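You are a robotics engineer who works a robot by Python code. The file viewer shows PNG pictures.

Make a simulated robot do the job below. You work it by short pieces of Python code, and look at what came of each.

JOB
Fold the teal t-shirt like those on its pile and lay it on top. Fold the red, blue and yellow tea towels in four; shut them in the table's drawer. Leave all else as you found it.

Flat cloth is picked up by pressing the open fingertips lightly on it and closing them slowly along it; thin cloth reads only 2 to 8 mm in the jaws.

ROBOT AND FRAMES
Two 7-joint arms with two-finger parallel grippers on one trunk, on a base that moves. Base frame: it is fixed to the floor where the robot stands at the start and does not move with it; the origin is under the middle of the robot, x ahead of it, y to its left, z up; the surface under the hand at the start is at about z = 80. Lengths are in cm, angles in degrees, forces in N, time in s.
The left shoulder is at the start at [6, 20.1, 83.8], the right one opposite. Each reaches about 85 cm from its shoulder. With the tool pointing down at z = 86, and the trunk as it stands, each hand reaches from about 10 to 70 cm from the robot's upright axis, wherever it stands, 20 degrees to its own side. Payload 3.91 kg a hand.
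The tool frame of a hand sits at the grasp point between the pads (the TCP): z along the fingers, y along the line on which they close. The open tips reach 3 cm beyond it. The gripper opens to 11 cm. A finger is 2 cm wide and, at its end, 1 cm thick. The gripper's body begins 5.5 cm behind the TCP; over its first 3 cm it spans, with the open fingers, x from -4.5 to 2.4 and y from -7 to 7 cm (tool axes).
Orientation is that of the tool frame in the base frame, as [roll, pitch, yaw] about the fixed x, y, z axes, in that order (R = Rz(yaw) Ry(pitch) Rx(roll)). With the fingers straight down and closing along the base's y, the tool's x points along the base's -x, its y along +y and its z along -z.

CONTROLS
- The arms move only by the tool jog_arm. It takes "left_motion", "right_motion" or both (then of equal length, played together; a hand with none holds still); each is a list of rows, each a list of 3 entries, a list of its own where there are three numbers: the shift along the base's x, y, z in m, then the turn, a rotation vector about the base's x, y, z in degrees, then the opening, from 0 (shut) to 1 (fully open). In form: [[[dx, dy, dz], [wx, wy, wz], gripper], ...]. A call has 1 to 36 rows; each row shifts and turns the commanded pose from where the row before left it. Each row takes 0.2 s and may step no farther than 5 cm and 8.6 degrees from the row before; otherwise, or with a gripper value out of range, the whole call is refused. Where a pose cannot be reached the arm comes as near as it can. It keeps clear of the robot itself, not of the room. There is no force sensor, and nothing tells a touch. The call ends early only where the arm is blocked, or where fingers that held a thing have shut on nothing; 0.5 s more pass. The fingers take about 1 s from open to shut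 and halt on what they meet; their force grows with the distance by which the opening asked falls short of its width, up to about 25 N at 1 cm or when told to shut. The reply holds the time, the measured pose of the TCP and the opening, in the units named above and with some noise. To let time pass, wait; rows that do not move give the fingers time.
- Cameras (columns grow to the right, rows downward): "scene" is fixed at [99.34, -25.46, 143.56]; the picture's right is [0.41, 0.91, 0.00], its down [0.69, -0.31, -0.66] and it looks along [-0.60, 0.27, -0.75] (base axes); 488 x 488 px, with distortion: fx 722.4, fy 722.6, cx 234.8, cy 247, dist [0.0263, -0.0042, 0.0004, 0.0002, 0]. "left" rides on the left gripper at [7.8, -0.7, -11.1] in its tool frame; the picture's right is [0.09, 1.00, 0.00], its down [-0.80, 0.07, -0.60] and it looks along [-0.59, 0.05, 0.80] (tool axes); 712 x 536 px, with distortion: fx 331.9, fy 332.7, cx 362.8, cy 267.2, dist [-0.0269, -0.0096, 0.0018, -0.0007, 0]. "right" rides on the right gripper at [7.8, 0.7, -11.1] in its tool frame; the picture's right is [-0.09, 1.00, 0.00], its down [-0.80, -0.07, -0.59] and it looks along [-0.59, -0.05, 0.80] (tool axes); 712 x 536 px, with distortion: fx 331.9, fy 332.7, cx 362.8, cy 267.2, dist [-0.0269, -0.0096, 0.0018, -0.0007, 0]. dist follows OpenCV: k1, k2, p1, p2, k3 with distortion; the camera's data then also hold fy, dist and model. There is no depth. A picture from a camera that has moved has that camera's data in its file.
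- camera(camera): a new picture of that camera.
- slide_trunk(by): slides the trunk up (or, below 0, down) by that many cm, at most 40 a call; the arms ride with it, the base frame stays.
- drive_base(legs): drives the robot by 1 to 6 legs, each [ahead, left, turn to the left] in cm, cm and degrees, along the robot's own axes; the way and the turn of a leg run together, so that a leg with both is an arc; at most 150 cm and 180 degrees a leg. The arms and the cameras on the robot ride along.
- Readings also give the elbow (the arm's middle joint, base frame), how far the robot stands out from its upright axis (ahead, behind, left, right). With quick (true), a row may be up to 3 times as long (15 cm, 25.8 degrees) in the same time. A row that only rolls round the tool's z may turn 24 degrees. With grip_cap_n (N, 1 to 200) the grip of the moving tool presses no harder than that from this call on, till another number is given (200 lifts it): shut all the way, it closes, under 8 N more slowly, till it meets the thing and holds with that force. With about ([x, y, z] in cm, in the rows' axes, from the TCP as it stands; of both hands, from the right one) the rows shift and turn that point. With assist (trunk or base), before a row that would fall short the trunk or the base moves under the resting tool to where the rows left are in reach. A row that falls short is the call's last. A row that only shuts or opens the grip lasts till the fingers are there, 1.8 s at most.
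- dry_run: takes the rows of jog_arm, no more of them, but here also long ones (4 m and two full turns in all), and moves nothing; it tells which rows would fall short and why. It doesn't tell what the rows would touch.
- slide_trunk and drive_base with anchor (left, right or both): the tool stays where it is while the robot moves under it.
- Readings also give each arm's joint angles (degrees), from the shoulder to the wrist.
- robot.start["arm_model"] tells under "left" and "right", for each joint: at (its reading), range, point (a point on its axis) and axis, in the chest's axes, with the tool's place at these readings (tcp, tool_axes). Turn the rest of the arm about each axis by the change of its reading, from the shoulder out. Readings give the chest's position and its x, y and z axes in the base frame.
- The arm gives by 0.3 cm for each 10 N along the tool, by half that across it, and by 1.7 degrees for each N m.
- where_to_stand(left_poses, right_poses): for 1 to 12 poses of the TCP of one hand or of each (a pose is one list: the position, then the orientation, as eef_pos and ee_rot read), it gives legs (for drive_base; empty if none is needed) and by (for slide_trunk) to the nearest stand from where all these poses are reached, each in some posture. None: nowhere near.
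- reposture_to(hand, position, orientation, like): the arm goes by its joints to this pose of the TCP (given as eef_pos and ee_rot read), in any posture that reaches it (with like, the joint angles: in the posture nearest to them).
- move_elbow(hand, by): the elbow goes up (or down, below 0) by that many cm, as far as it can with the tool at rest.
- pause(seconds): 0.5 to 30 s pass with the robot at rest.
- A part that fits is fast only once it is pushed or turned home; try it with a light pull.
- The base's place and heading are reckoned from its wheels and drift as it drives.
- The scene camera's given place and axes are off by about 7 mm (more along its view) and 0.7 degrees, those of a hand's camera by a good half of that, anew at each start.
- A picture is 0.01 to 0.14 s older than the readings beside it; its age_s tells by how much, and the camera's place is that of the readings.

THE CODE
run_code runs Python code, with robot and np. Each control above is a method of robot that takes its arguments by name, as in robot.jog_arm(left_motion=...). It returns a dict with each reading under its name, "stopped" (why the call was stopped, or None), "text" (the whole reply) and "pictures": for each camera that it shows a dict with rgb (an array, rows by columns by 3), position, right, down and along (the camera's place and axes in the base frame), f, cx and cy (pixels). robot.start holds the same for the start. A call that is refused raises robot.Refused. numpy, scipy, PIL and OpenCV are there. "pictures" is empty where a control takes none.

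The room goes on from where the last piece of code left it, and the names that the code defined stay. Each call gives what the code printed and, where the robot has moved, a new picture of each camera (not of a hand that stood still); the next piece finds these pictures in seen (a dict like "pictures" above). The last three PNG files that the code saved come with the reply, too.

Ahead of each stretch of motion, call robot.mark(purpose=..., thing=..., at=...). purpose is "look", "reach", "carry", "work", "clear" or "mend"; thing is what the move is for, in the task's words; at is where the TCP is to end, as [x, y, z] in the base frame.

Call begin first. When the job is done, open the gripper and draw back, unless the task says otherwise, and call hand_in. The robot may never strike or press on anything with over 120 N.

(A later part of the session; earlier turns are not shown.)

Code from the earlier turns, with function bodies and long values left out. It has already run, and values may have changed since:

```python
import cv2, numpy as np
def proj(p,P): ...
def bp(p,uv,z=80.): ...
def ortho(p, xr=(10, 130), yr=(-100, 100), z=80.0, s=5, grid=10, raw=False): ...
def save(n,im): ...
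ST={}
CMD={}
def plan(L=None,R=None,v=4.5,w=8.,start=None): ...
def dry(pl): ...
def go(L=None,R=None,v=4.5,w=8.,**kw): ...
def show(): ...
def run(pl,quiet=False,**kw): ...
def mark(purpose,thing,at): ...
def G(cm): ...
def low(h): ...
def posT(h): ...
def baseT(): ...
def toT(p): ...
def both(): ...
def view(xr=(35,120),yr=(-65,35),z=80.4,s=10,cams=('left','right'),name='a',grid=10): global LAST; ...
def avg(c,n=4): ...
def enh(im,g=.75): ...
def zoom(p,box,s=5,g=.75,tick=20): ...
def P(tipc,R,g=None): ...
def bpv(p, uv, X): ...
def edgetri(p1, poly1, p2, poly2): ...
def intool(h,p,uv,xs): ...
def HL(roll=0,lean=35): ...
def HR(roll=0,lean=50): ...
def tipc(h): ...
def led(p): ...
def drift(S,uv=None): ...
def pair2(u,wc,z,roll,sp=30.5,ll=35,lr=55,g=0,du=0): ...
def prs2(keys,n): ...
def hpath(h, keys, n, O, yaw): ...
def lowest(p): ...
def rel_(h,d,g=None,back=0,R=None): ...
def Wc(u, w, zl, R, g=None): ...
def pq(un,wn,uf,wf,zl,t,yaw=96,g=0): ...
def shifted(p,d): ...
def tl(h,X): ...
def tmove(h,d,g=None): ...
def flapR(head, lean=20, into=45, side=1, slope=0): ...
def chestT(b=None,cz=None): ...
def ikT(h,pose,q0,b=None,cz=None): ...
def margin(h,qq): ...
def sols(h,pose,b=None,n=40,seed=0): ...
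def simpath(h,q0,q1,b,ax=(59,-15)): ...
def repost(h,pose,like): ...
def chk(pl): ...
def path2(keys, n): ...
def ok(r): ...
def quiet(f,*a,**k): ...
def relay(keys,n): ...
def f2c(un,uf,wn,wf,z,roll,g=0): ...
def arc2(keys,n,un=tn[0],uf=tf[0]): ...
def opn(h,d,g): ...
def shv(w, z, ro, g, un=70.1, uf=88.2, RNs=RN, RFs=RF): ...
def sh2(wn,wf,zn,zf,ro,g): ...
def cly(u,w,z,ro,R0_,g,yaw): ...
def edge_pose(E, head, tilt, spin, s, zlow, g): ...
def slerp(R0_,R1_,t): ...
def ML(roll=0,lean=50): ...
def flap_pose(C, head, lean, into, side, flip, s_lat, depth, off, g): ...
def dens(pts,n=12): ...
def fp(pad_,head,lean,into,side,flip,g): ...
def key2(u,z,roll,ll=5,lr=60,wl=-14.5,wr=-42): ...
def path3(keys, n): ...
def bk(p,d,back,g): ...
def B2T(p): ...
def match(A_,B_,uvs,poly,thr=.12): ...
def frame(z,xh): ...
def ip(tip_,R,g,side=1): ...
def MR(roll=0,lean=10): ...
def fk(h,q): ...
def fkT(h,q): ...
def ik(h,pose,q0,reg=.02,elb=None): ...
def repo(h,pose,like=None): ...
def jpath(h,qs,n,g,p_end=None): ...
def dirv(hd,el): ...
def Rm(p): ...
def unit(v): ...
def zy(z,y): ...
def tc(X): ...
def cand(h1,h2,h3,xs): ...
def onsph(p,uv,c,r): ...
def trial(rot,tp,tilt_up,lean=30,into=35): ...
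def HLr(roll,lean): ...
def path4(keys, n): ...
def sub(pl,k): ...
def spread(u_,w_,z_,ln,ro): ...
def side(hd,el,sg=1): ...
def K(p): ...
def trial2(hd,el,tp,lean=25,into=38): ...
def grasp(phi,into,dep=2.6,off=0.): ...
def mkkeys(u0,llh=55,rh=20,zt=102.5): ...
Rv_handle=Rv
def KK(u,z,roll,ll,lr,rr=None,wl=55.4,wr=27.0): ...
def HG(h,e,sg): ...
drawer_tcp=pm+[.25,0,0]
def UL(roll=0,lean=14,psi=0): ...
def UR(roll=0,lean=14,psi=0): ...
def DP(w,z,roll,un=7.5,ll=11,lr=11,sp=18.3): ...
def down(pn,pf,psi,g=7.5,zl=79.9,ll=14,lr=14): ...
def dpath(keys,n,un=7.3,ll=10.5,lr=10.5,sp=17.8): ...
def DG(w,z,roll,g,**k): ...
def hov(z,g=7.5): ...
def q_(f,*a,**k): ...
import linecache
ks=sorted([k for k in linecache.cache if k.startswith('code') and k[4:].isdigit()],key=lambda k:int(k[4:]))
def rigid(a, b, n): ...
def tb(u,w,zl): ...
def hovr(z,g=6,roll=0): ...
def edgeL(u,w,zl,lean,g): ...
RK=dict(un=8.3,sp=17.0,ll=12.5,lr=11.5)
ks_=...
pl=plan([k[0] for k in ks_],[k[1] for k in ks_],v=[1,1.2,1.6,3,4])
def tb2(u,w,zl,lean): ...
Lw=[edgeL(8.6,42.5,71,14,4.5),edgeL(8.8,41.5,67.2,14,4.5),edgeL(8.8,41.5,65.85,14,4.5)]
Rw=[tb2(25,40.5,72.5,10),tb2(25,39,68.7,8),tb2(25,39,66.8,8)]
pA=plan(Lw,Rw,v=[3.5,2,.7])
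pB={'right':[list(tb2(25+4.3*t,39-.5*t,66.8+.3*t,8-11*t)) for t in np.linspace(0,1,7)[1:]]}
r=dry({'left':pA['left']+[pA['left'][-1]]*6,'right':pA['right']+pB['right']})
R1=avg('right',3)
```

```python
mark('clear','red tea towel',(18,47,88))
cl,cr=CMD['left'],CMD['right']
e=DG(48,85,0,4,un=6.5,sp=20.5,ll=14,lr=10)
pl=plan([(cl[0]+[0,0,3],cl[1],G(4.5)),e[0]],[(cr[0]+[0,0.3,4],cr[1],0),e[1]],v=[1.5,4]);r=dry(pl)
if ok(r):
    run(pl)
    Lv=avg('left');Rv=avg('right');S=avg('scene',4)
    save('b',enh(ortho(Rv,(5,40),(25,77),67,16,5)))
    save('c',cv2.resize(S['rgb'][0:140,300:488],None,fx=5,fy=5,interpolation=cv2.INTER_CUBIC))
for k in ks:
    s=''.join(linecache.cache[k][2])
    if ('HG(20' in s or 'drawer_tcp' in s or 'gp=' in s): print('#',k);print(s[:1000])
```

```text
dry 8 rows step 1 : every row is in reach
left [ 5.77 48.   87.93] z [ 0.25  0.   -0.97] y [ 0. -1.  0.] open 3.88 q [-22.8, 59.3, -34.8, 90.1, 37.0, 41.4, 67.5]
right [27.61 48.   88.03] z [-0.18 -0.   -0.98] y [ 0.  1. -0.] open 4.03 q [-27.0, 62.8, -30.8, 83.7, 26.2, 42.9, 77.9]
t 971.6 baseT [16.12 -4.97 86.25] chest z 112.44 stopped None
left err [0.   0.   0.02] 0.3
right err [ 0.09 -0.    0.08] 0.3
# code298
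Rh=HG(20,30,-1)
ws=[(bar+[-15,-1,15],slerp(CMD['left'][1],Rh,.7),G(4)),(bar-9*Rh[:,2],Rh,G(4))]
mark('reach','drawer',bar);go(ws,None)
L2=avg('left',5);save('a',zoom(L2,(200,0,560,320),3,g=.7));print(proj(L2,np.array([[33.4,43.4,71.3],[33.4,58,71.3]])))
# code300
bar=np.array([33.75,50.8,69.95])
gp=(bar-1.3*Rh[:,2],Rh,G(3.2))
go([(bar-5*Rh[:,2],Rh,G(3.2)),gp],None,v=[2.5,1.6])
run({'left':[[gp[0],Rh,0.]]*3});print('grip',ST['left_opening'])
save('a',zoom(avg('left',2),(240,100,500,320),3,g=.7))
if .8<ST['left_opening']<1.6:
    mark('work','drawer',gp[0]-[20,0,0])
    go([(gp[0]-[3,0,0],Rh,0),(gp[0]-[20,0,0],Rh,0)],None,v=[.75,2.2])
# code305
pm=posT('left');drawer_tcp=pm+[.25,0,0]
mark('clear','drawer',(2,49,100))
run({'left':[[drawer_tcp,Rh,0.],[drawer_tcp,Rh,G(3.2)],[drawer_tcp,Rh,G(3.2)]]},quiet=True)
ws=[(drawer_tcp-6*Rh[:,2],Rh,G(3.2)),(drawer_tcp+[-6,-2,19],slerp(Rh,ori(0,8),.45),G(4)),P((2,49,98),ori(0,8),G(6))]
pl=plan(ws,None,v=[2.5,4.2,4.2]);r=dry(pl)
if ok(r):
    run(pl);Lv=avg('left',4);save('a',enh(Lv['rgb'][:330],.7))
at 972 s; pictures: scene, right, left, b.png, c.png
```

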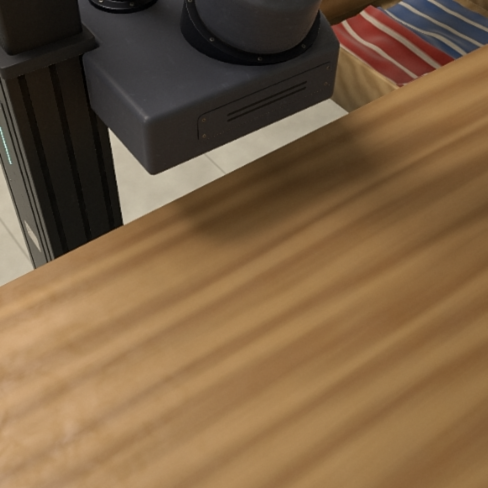

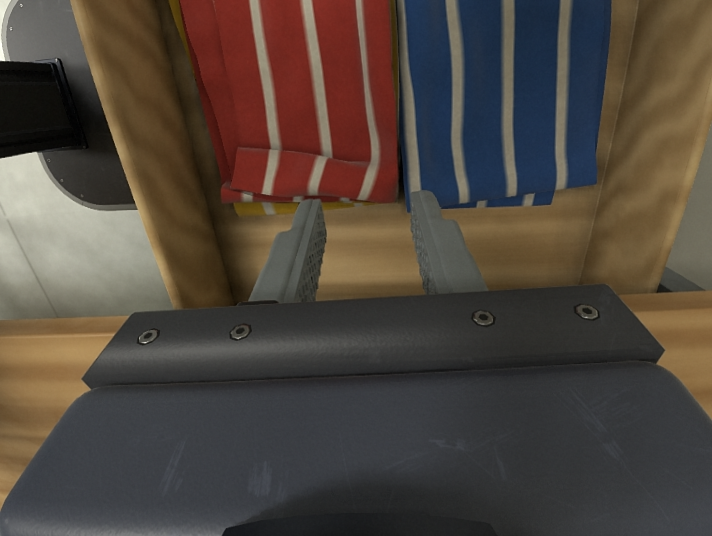

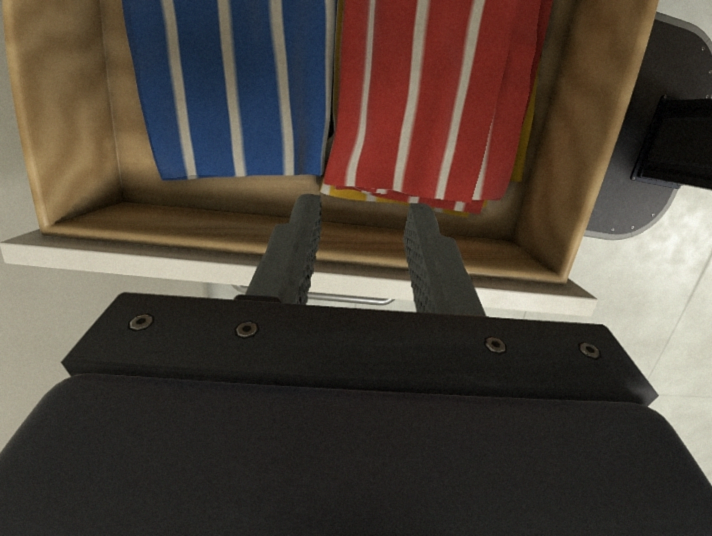

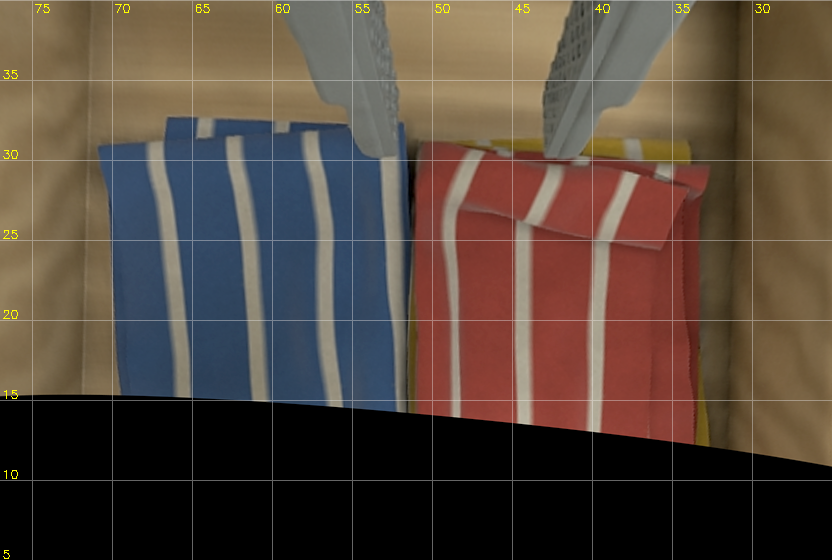

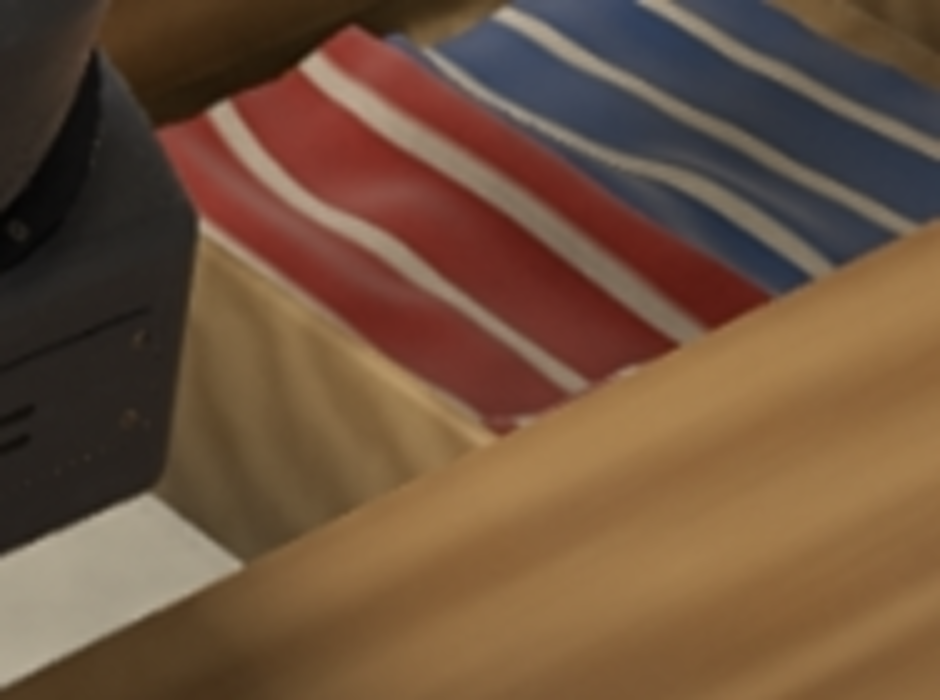

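```python
print(bp(Lv,[(385,302),(330,297)],69.95),bp(Lv,[(595,313),(10,260)],76.8),bp(Lv,[(595,299),(2,244)],76.8))
bar=np.array([-5.8,51.5,69.95])
Rrest=[P((33,40,90),UR(0,8),G(6)),P((42,28,94),UR(0,4),G(8))]
for h_,e_ in((20,30),(30,30),(40,30),(30,40)):
    Rh=HG(h_,e_,-1)
    ws=[(bar+[-5,-3,18],slerp(CMD['left'][1],Rh,.45),G(3.6)),(bar-9*Rh[:,2]+[0,0,1],Rh,G(3.2))]
    pA=plan(ws,Rrest,v=4.2)
    gp=(bar-1.3*Rh[:,2],Rh,G(3.2))
    pB=plan([gp,(gp[0]+[41.5,0,0],Rh,0)],None,v=4.5,start={'left':pA['left'][-1]})
    pl={'left':pA['left']+pB['left'],'right':pA['right']+[pA['right'][-1]]*len(pB['left'])}
    print(h_,e_,len(pl['left']),q_(dry,pl)['text'][:300])
print(np.round(Rh,2))
```

```text
[[-5.72 44.16 69.95]
 [-5.57 49.95 69.95]] [[-1.8  26.93 76.8 ]
 [-0.7  75.1  76.8 ]] [[-0.48 27.42 76.8 ]
 [ 0.62 75.38 76.8 ]]
20 30 25 every row is in reach
30 30 25 every row is in reach
40 30 25 every row is in reach
30 40 25 every row is in reach
[[ 0.38 -0.64  0.66]
 [-0.87 -0.    0.5 ]
 [-0.32 -0.77 -0.56]]
at 972 s; pictures: scene
```

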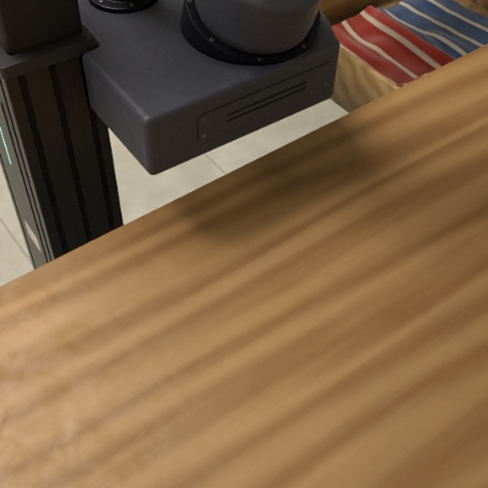

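```python
Rh=HG(20,30,-1);bar=np.array([-5.6,51.8,69.95])
ws=[(bar+[-6,-3,18],slerp(CMD['left'][1],Rh,.45),G(3.6)),(bar-8*Rh[:,2]+[0,0,.5],Rh,G(3.2))]
pA=plan(ws,Rrest,v=4.2);r=dry(pA)
print([np.round(x[0]+3*x[1][:,2],1).tolist() for x in pA['left']])
L0=Lv
if ok(r):
    mark('reach','drawer',bar);run(pA)
    L2=avg('left',5);im=L2['rgb'].copy()
    for p_ in proj(L2,np.array([[bar[0],w_,bar[2]] for w_ in np.arange(45,59.1,2)])): cv2.circle(im,(int(round(p_[0])),int(round(p_[1]))),1,(255,0,0),-1)
    save('a',zoom({**L2,'rgb':im},(200,0,560,320),3,g=.7))
```

```text
dry 13 rows step 1 : every row is in reach
[[3.7, 48.3, 85.0], [0.9, 48.6, 85.1], [-1.9, 48.9, 85.2], [-4.7, 49.2, 85.2], [-7.4, 49.5, 85.4], [-10.2, 49.7, 85.5], [-10.1, 49.9, 83.6], [-10.0, 50.0, 81.8], [-9.9, 50.0, 80.0], [-9.9, 50.1, 78.2], [-9.8, 50.1, 76.4], [-9.7, 50.1, 74.6], [-9.7, 50.1, 72.8]]
left [-12.18  49.09  74.27] z [ 0.82  0.34 -0.47] y [-0.5  -0.   -0.87] open 3.29 q [52.6, 79.0, 17.9, 64.4, 32.4, 53.7, -60.3]
right [42.15 27.98 97.05] z [-0.07 -0.   -1.  ] y [-0.  1.  0.] open 8.01 q [-36.6, 26.5, -51.2, 126.6, 8.4, 33.4, 68.7]
t 975.2 baseT [16.12 -4.97 86.25] chest z 112.44 stopped None
left err [-0.07  0.02  0.06] 0.2
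right err [-0.06 -0.02  0.06] 0.1
at 975 s; pictures: scene, right, left, a.png
```

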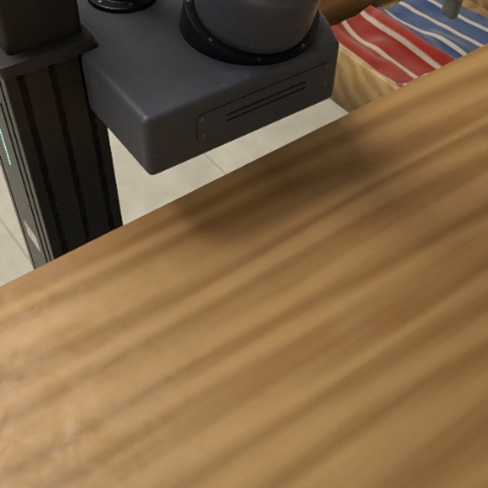

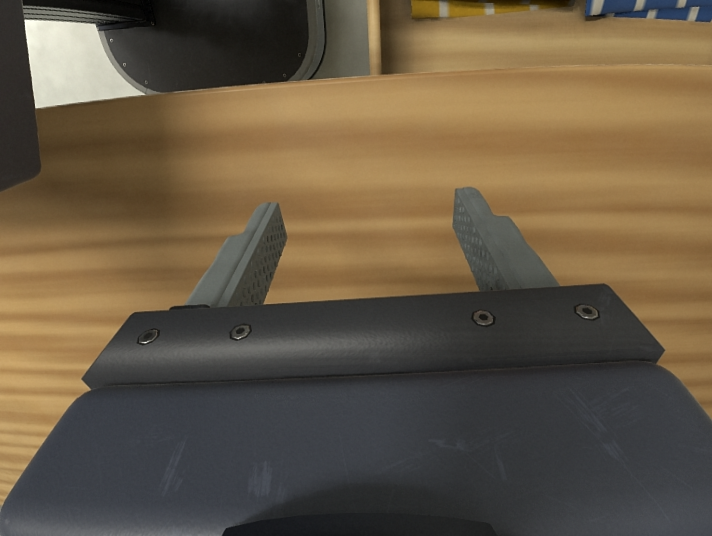

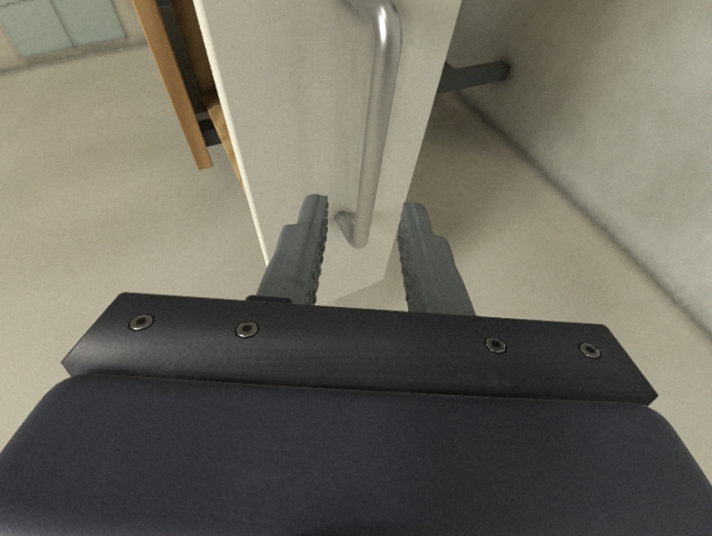

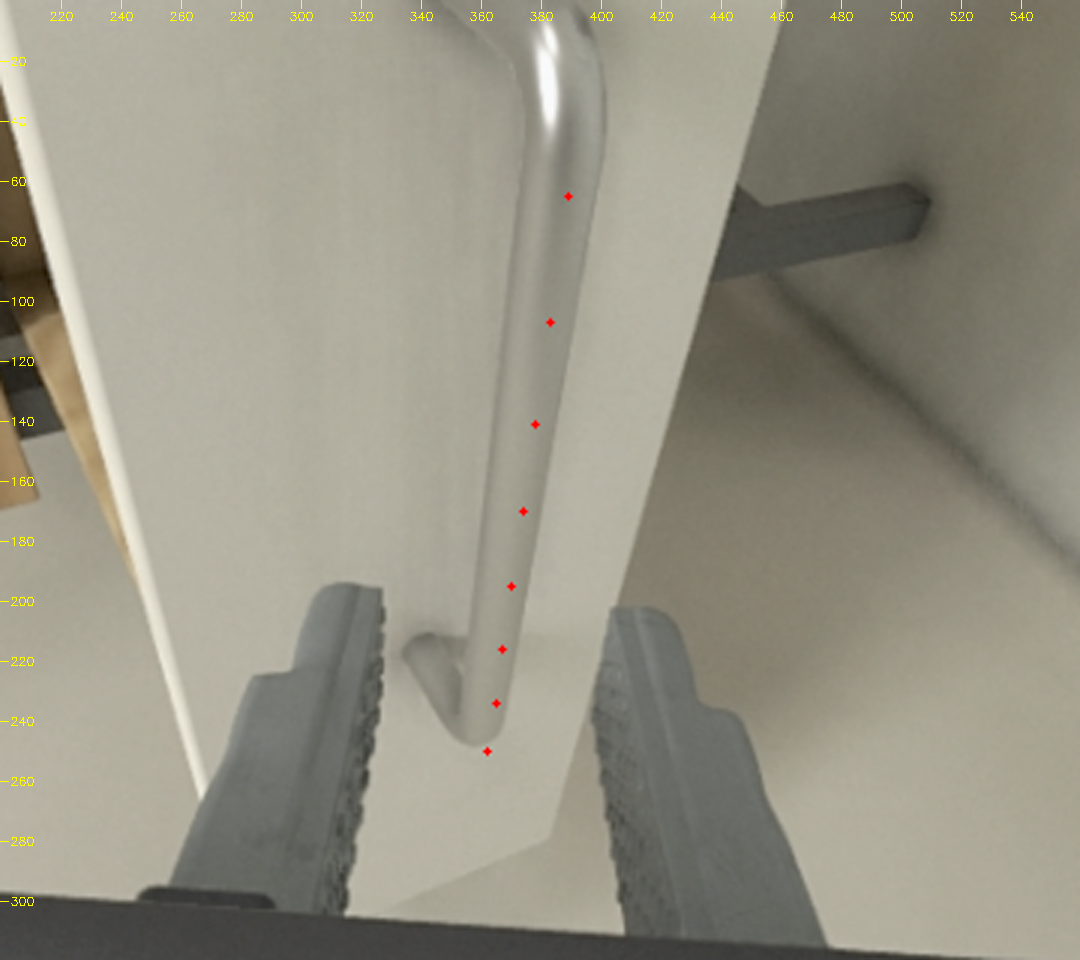

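```python
bar=np.array([-5.4,51.3,70.05]);ax=dirv(-.8,0)
gp=(bar-1.3*Rh[:,2],Rh,G(3.2))
go([(bar-4.5*Rh[:,2],Rh,G(3.2)),gp],None,v=[2.5,1.6],quiet=True)
run({'left':[[gp[0],Rh,0.]]*3});print('grip',ST['left_opening'])
if .8<ST['left_opening']<1.6:
    mark('work','drawer',gp[0]+41*ax)
    go([(gp[0]+3*ax,Rh,0),(gp[0]+6*ax,Rh,0),(gp[0]+34*ax,Rh,0),(gp[0]+38*ax,Rh,0)],None,v=[.75,1.5,2.2,1.3])
    print((posT('left')-gp[0])@ax)
```

```text
left [-6.47 50.87 70.63] z [ 0.81  0.34 -0.47] y [-0.5   0.   -0.87] open 1.19 q [47.8, 86.2, 18.3, 61.0, 34.8, 48.6, -61.9]
right [42.14 27.99 97.05] z [-0.07 -0.   -1.  ] y [-0.  1.  0.] open 8.01 q [-36.5, 26.5, -51.1, 126.6, 8.4, 33.3, 68.6]
t 977.6 baseT [16.12 -4.97 86.25] chest z 112.48 stopped None
left err [-0.01  0.02 -0.03] 0.1
grip 1.19
left [30.79 50.08 70.57] z [ 0.81  0.34 -0.48] y [-0.51  0.   -0.86] open 1.19 q [23.5, 110.6, 44.5, 65.0, 40.6, 4.1, -71.1]
right [42.14 27.97 97.06] z [-0.07 -0.   -1.  ] y [-0.  1.  0.] open 8.01 q [-36.4, 26.6, -51.1, 126.5, 8.5, 33.3, 68.6]
t 982.6 baseT [16.11 -4.96 86.25] chest z 112.48 stopped None
left err [-0.75 -0.24 -0.09] 0.6
37.252304683471934
at 983 s; pictures: scene, left
```

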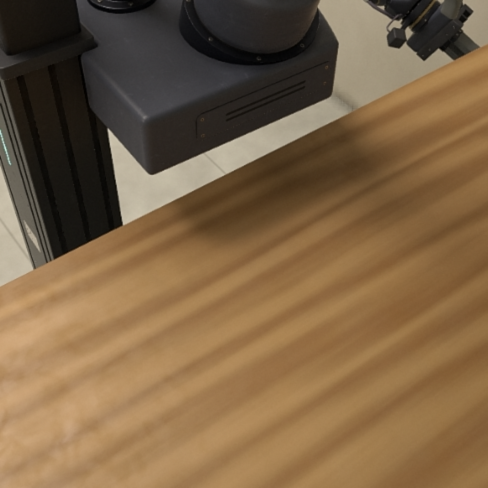

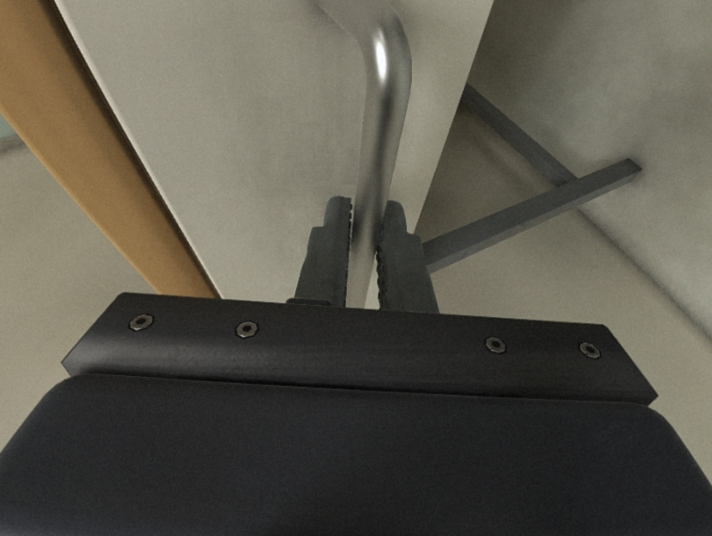

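```python
def lag(): return float((CMD['left'][0]-posT('left'))@ax)
go([(gp[0]+40.6*ax,Rh,0)],None,v=.7,quiet=True);s=40.6;print(s,round(lag(),2),round(s-lag(),2))
while lag()<1.2 and s<43:
    s+=.6;run({'left':[[gp[0]+s*ax,Rh,0.]]},quiet=True);print(round(s,1),round(lag(),2),round(s-lag(),2))
L3=avg('left',3);save('a',zoom(L3,(0,0,520,320),2,g=.7));show()
```

```text
40.6 0.73 39.87
41.2 1.01 40.19
41.8 1.34 40.46
left [33.99 50.24 70.37] z [ 0.8   0.35 -0.48] y [-0.52  0.01 -0.86] open 1.19 q [18.7, 113.3, 46.6, 60.5, 40.4, 2.7, -70.4]
right [42.04 28.01 97.06] z [-0.07 -0.   -1.  ] y [-0.  1.  0.] open 8.01 q [-36.4, 26.6, -51.1, 126.5, 8.5, 33.4, 68.6]
t 984.8 baseT [16.1  -4.97 86.35] chest z 112.48 stopped None
at 985 s; pictures: scene, left, a.png
```

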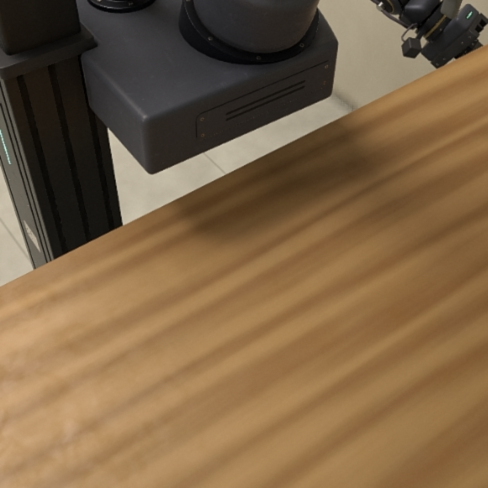

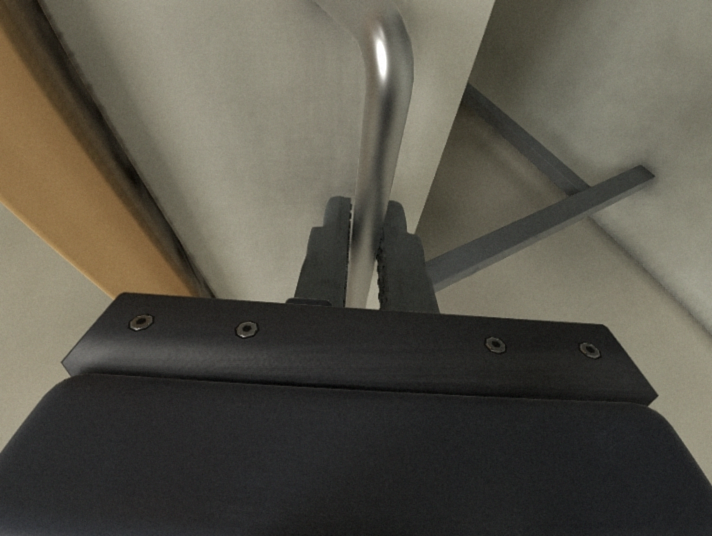

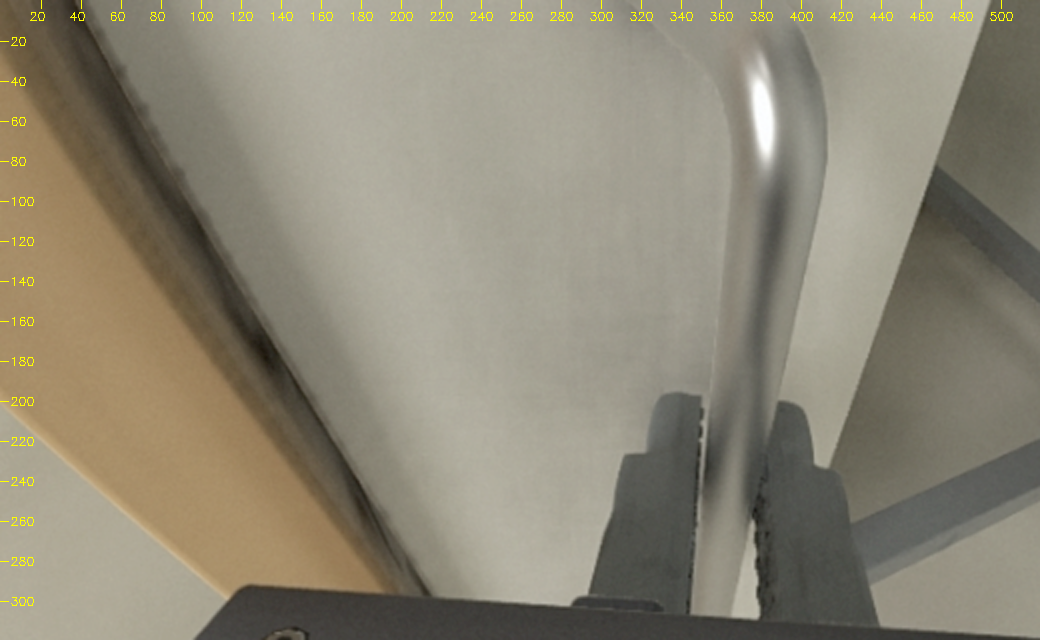

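```python
pm=gp[0]+40.5*ax
mark('clear','drawer',(14,44,84))
run({'left':[[pm,Rh,0.],[pm,Rh,G(3.4)]]},quiet=True)
ws=[(pm-6*Rh[:,2],Rh,G(3.4)),(pm-15*Rh[:,2]+[0,0,0],Rh,G(7))]
pl=plan(ws,None,v=[2.5,4]);r=dry(pl)
if ok(r):
    run(pl);L4=avg('left',5);save('a',enh(L4['rgb'],.7))
print(bp(L3,[(0,197),(60,248),(117,293)],80.))
```

```text
dry 6 rows step 1 : every row is in reach
left [21.89 45.14 77.79] z [ 0.81  0.34 -0.47] y [-0.5   0.   -0.86] open 7.03 q [42.0, 97.9, 46.3, 93.6, 35.7, -4.2, -70.9]
right [42.23 28.   97.02] z [-0.07 -0.   -1.  ] y [-0.  1. -0.] open 8.01 q [-36.4, 26.6, -51.1, 126.5, 8.5, 33.3, 68.6]
t 987.5 baseT [16.12 -4.97 86.25] chest z 112.49 stopped None
left err [ 0.06 -0.02  0.08] 0.3
[[37.48 45.64 80.  ]
 [37.7  48.2  80.  ]
 [38.11 51.89 80.  ]]
at 988 s; pictures: scene, left, a.png
```

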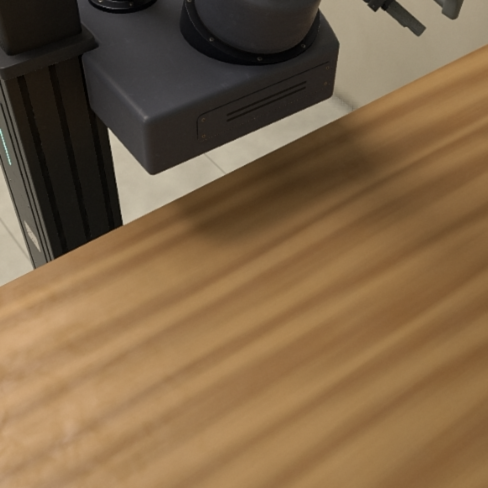

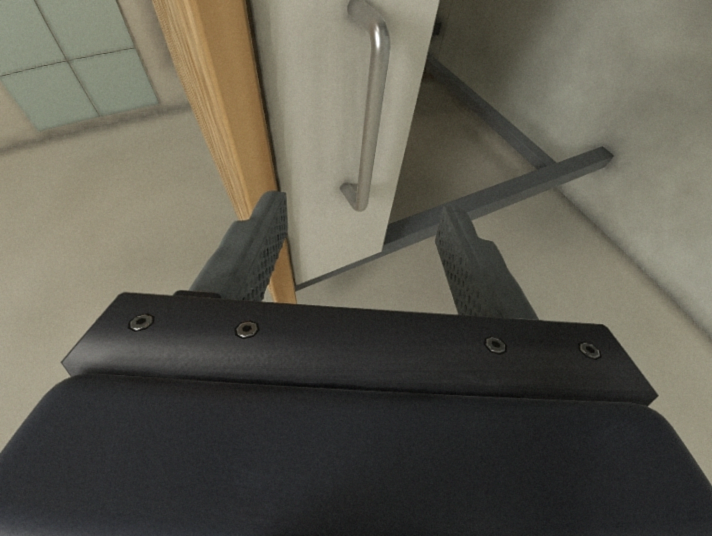

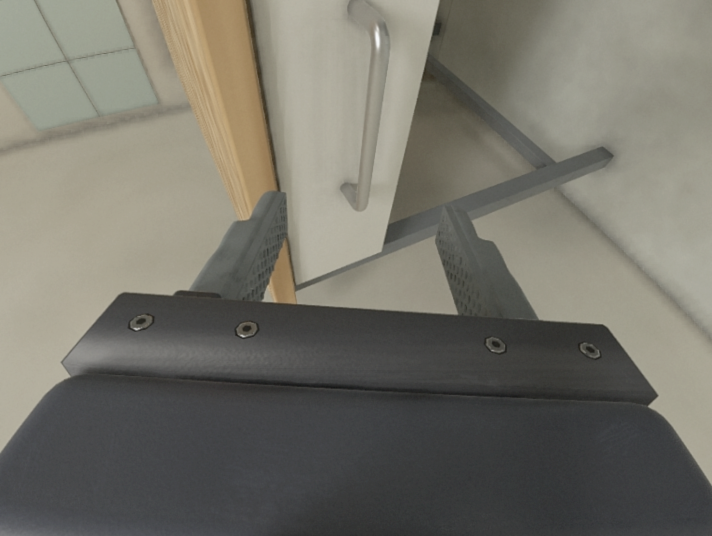

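```python
print(drawer_tcp,33.75-1.3*Rh[0,2])
Rn=avg('right',8);print(Rn['position'])
save('a',zoom(Rn,(400,20,712,130),4,g=.7))
c_=proj(Rv_handle,np.array([[33.75,43,70],[33.75,59,70],[36,51,80.]]));print(c_)
x0,y0=(c_.min(0)-50).astype(int);x1,y1=(c_.max(0)+50).astype(int)
save('b',zoom(Rv_handle,(max(x0,0),max(y0,0),min(x1,712),min(y1,536)),5,g=.7))
```

```text
[-7.956076   50.46733009 71.        ] 32.69206301424581
[ 35.1946853   28.70621756 108.78      ]
[[193.80579051 139.91995578]
 [181.9265413   62.23969386]
 [190.52516679  85.68950253]]
at 988 s; pictures: a.png, b.png
```

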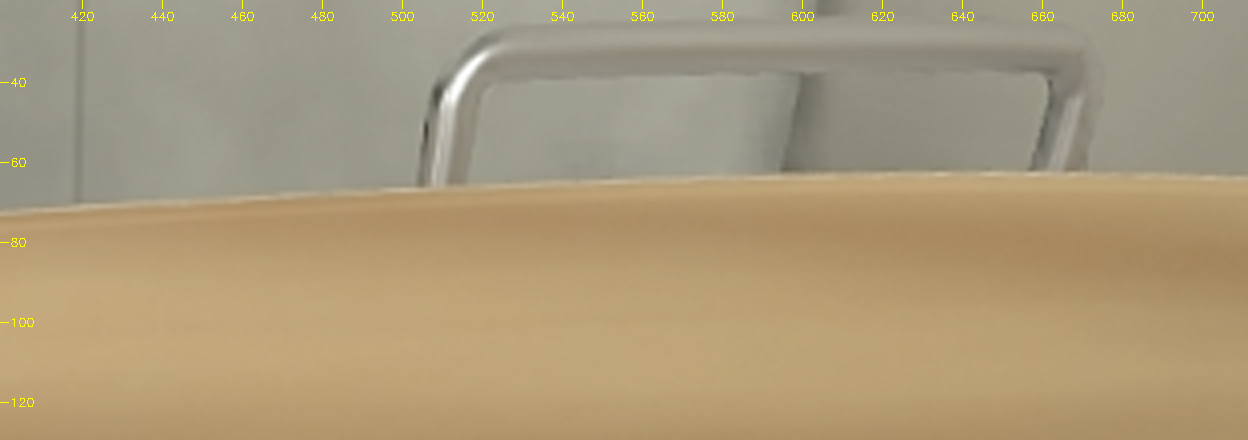

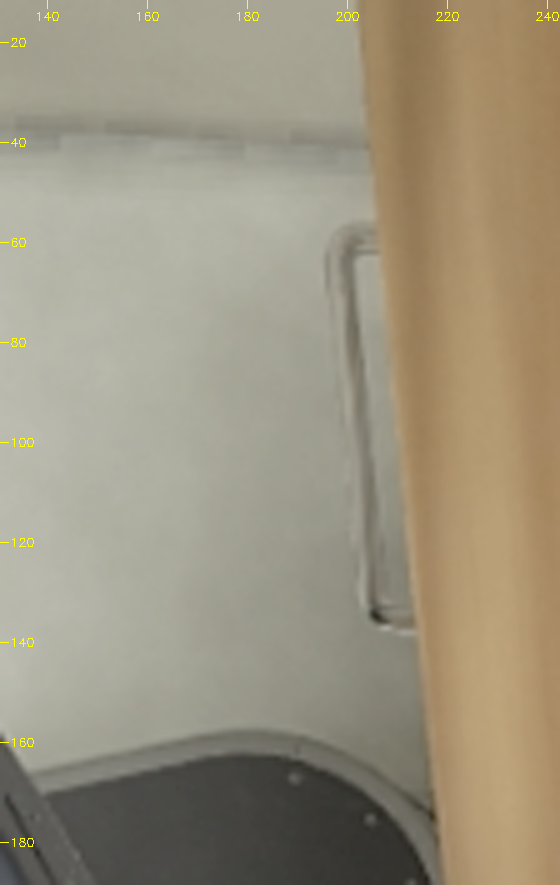

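```python
b1=bp(Rn,[(540,32),(590,31),(640,30.5)],70.);e1=bp(Rn,[(540,64.7),(590,63.2),(650,62.3)],80.);print(b1,e1)
b2=bp(Rv_handle,[(199.8,75),(202,100),(204,125)],70.);e2=bp(Rv_handle,[(207,65),(210.5,100),(213.5,130)],80.);print(b2,e2)
def off(b,e):
    p=np.polyfit(e[:,1],e[:,0],1);return np.round(np.polyval(p,b[:,1])-b[:,0],2)
print('now',off(b1,e1),'before',off(b2,e2))
```

```text
[[34.08 45.82 70.  ]
 [34.23 50.81 70.  ]
 [34.33 55.96 70.  ]] [[36.49 41.75 80.  ]
 [36.6  45.58 80.  ]
 [36.71 50.34 80.  ]]
[[36.95 56.43 70.  ]
 [36.66 51.29 70.  ]
 [36.3  46.07 70.  ]] [[39.46 54.73 80.  ]
 [39.19 48.37 80.  ]
 [38.94 42.82 80.  ]]
now [2.52 2.5  2.53] before [2.59 2.65 2.78]
at 988 s; pictures: none, as the robot has not moved
```

Request:
hand_in()

```text
Handed in.
```

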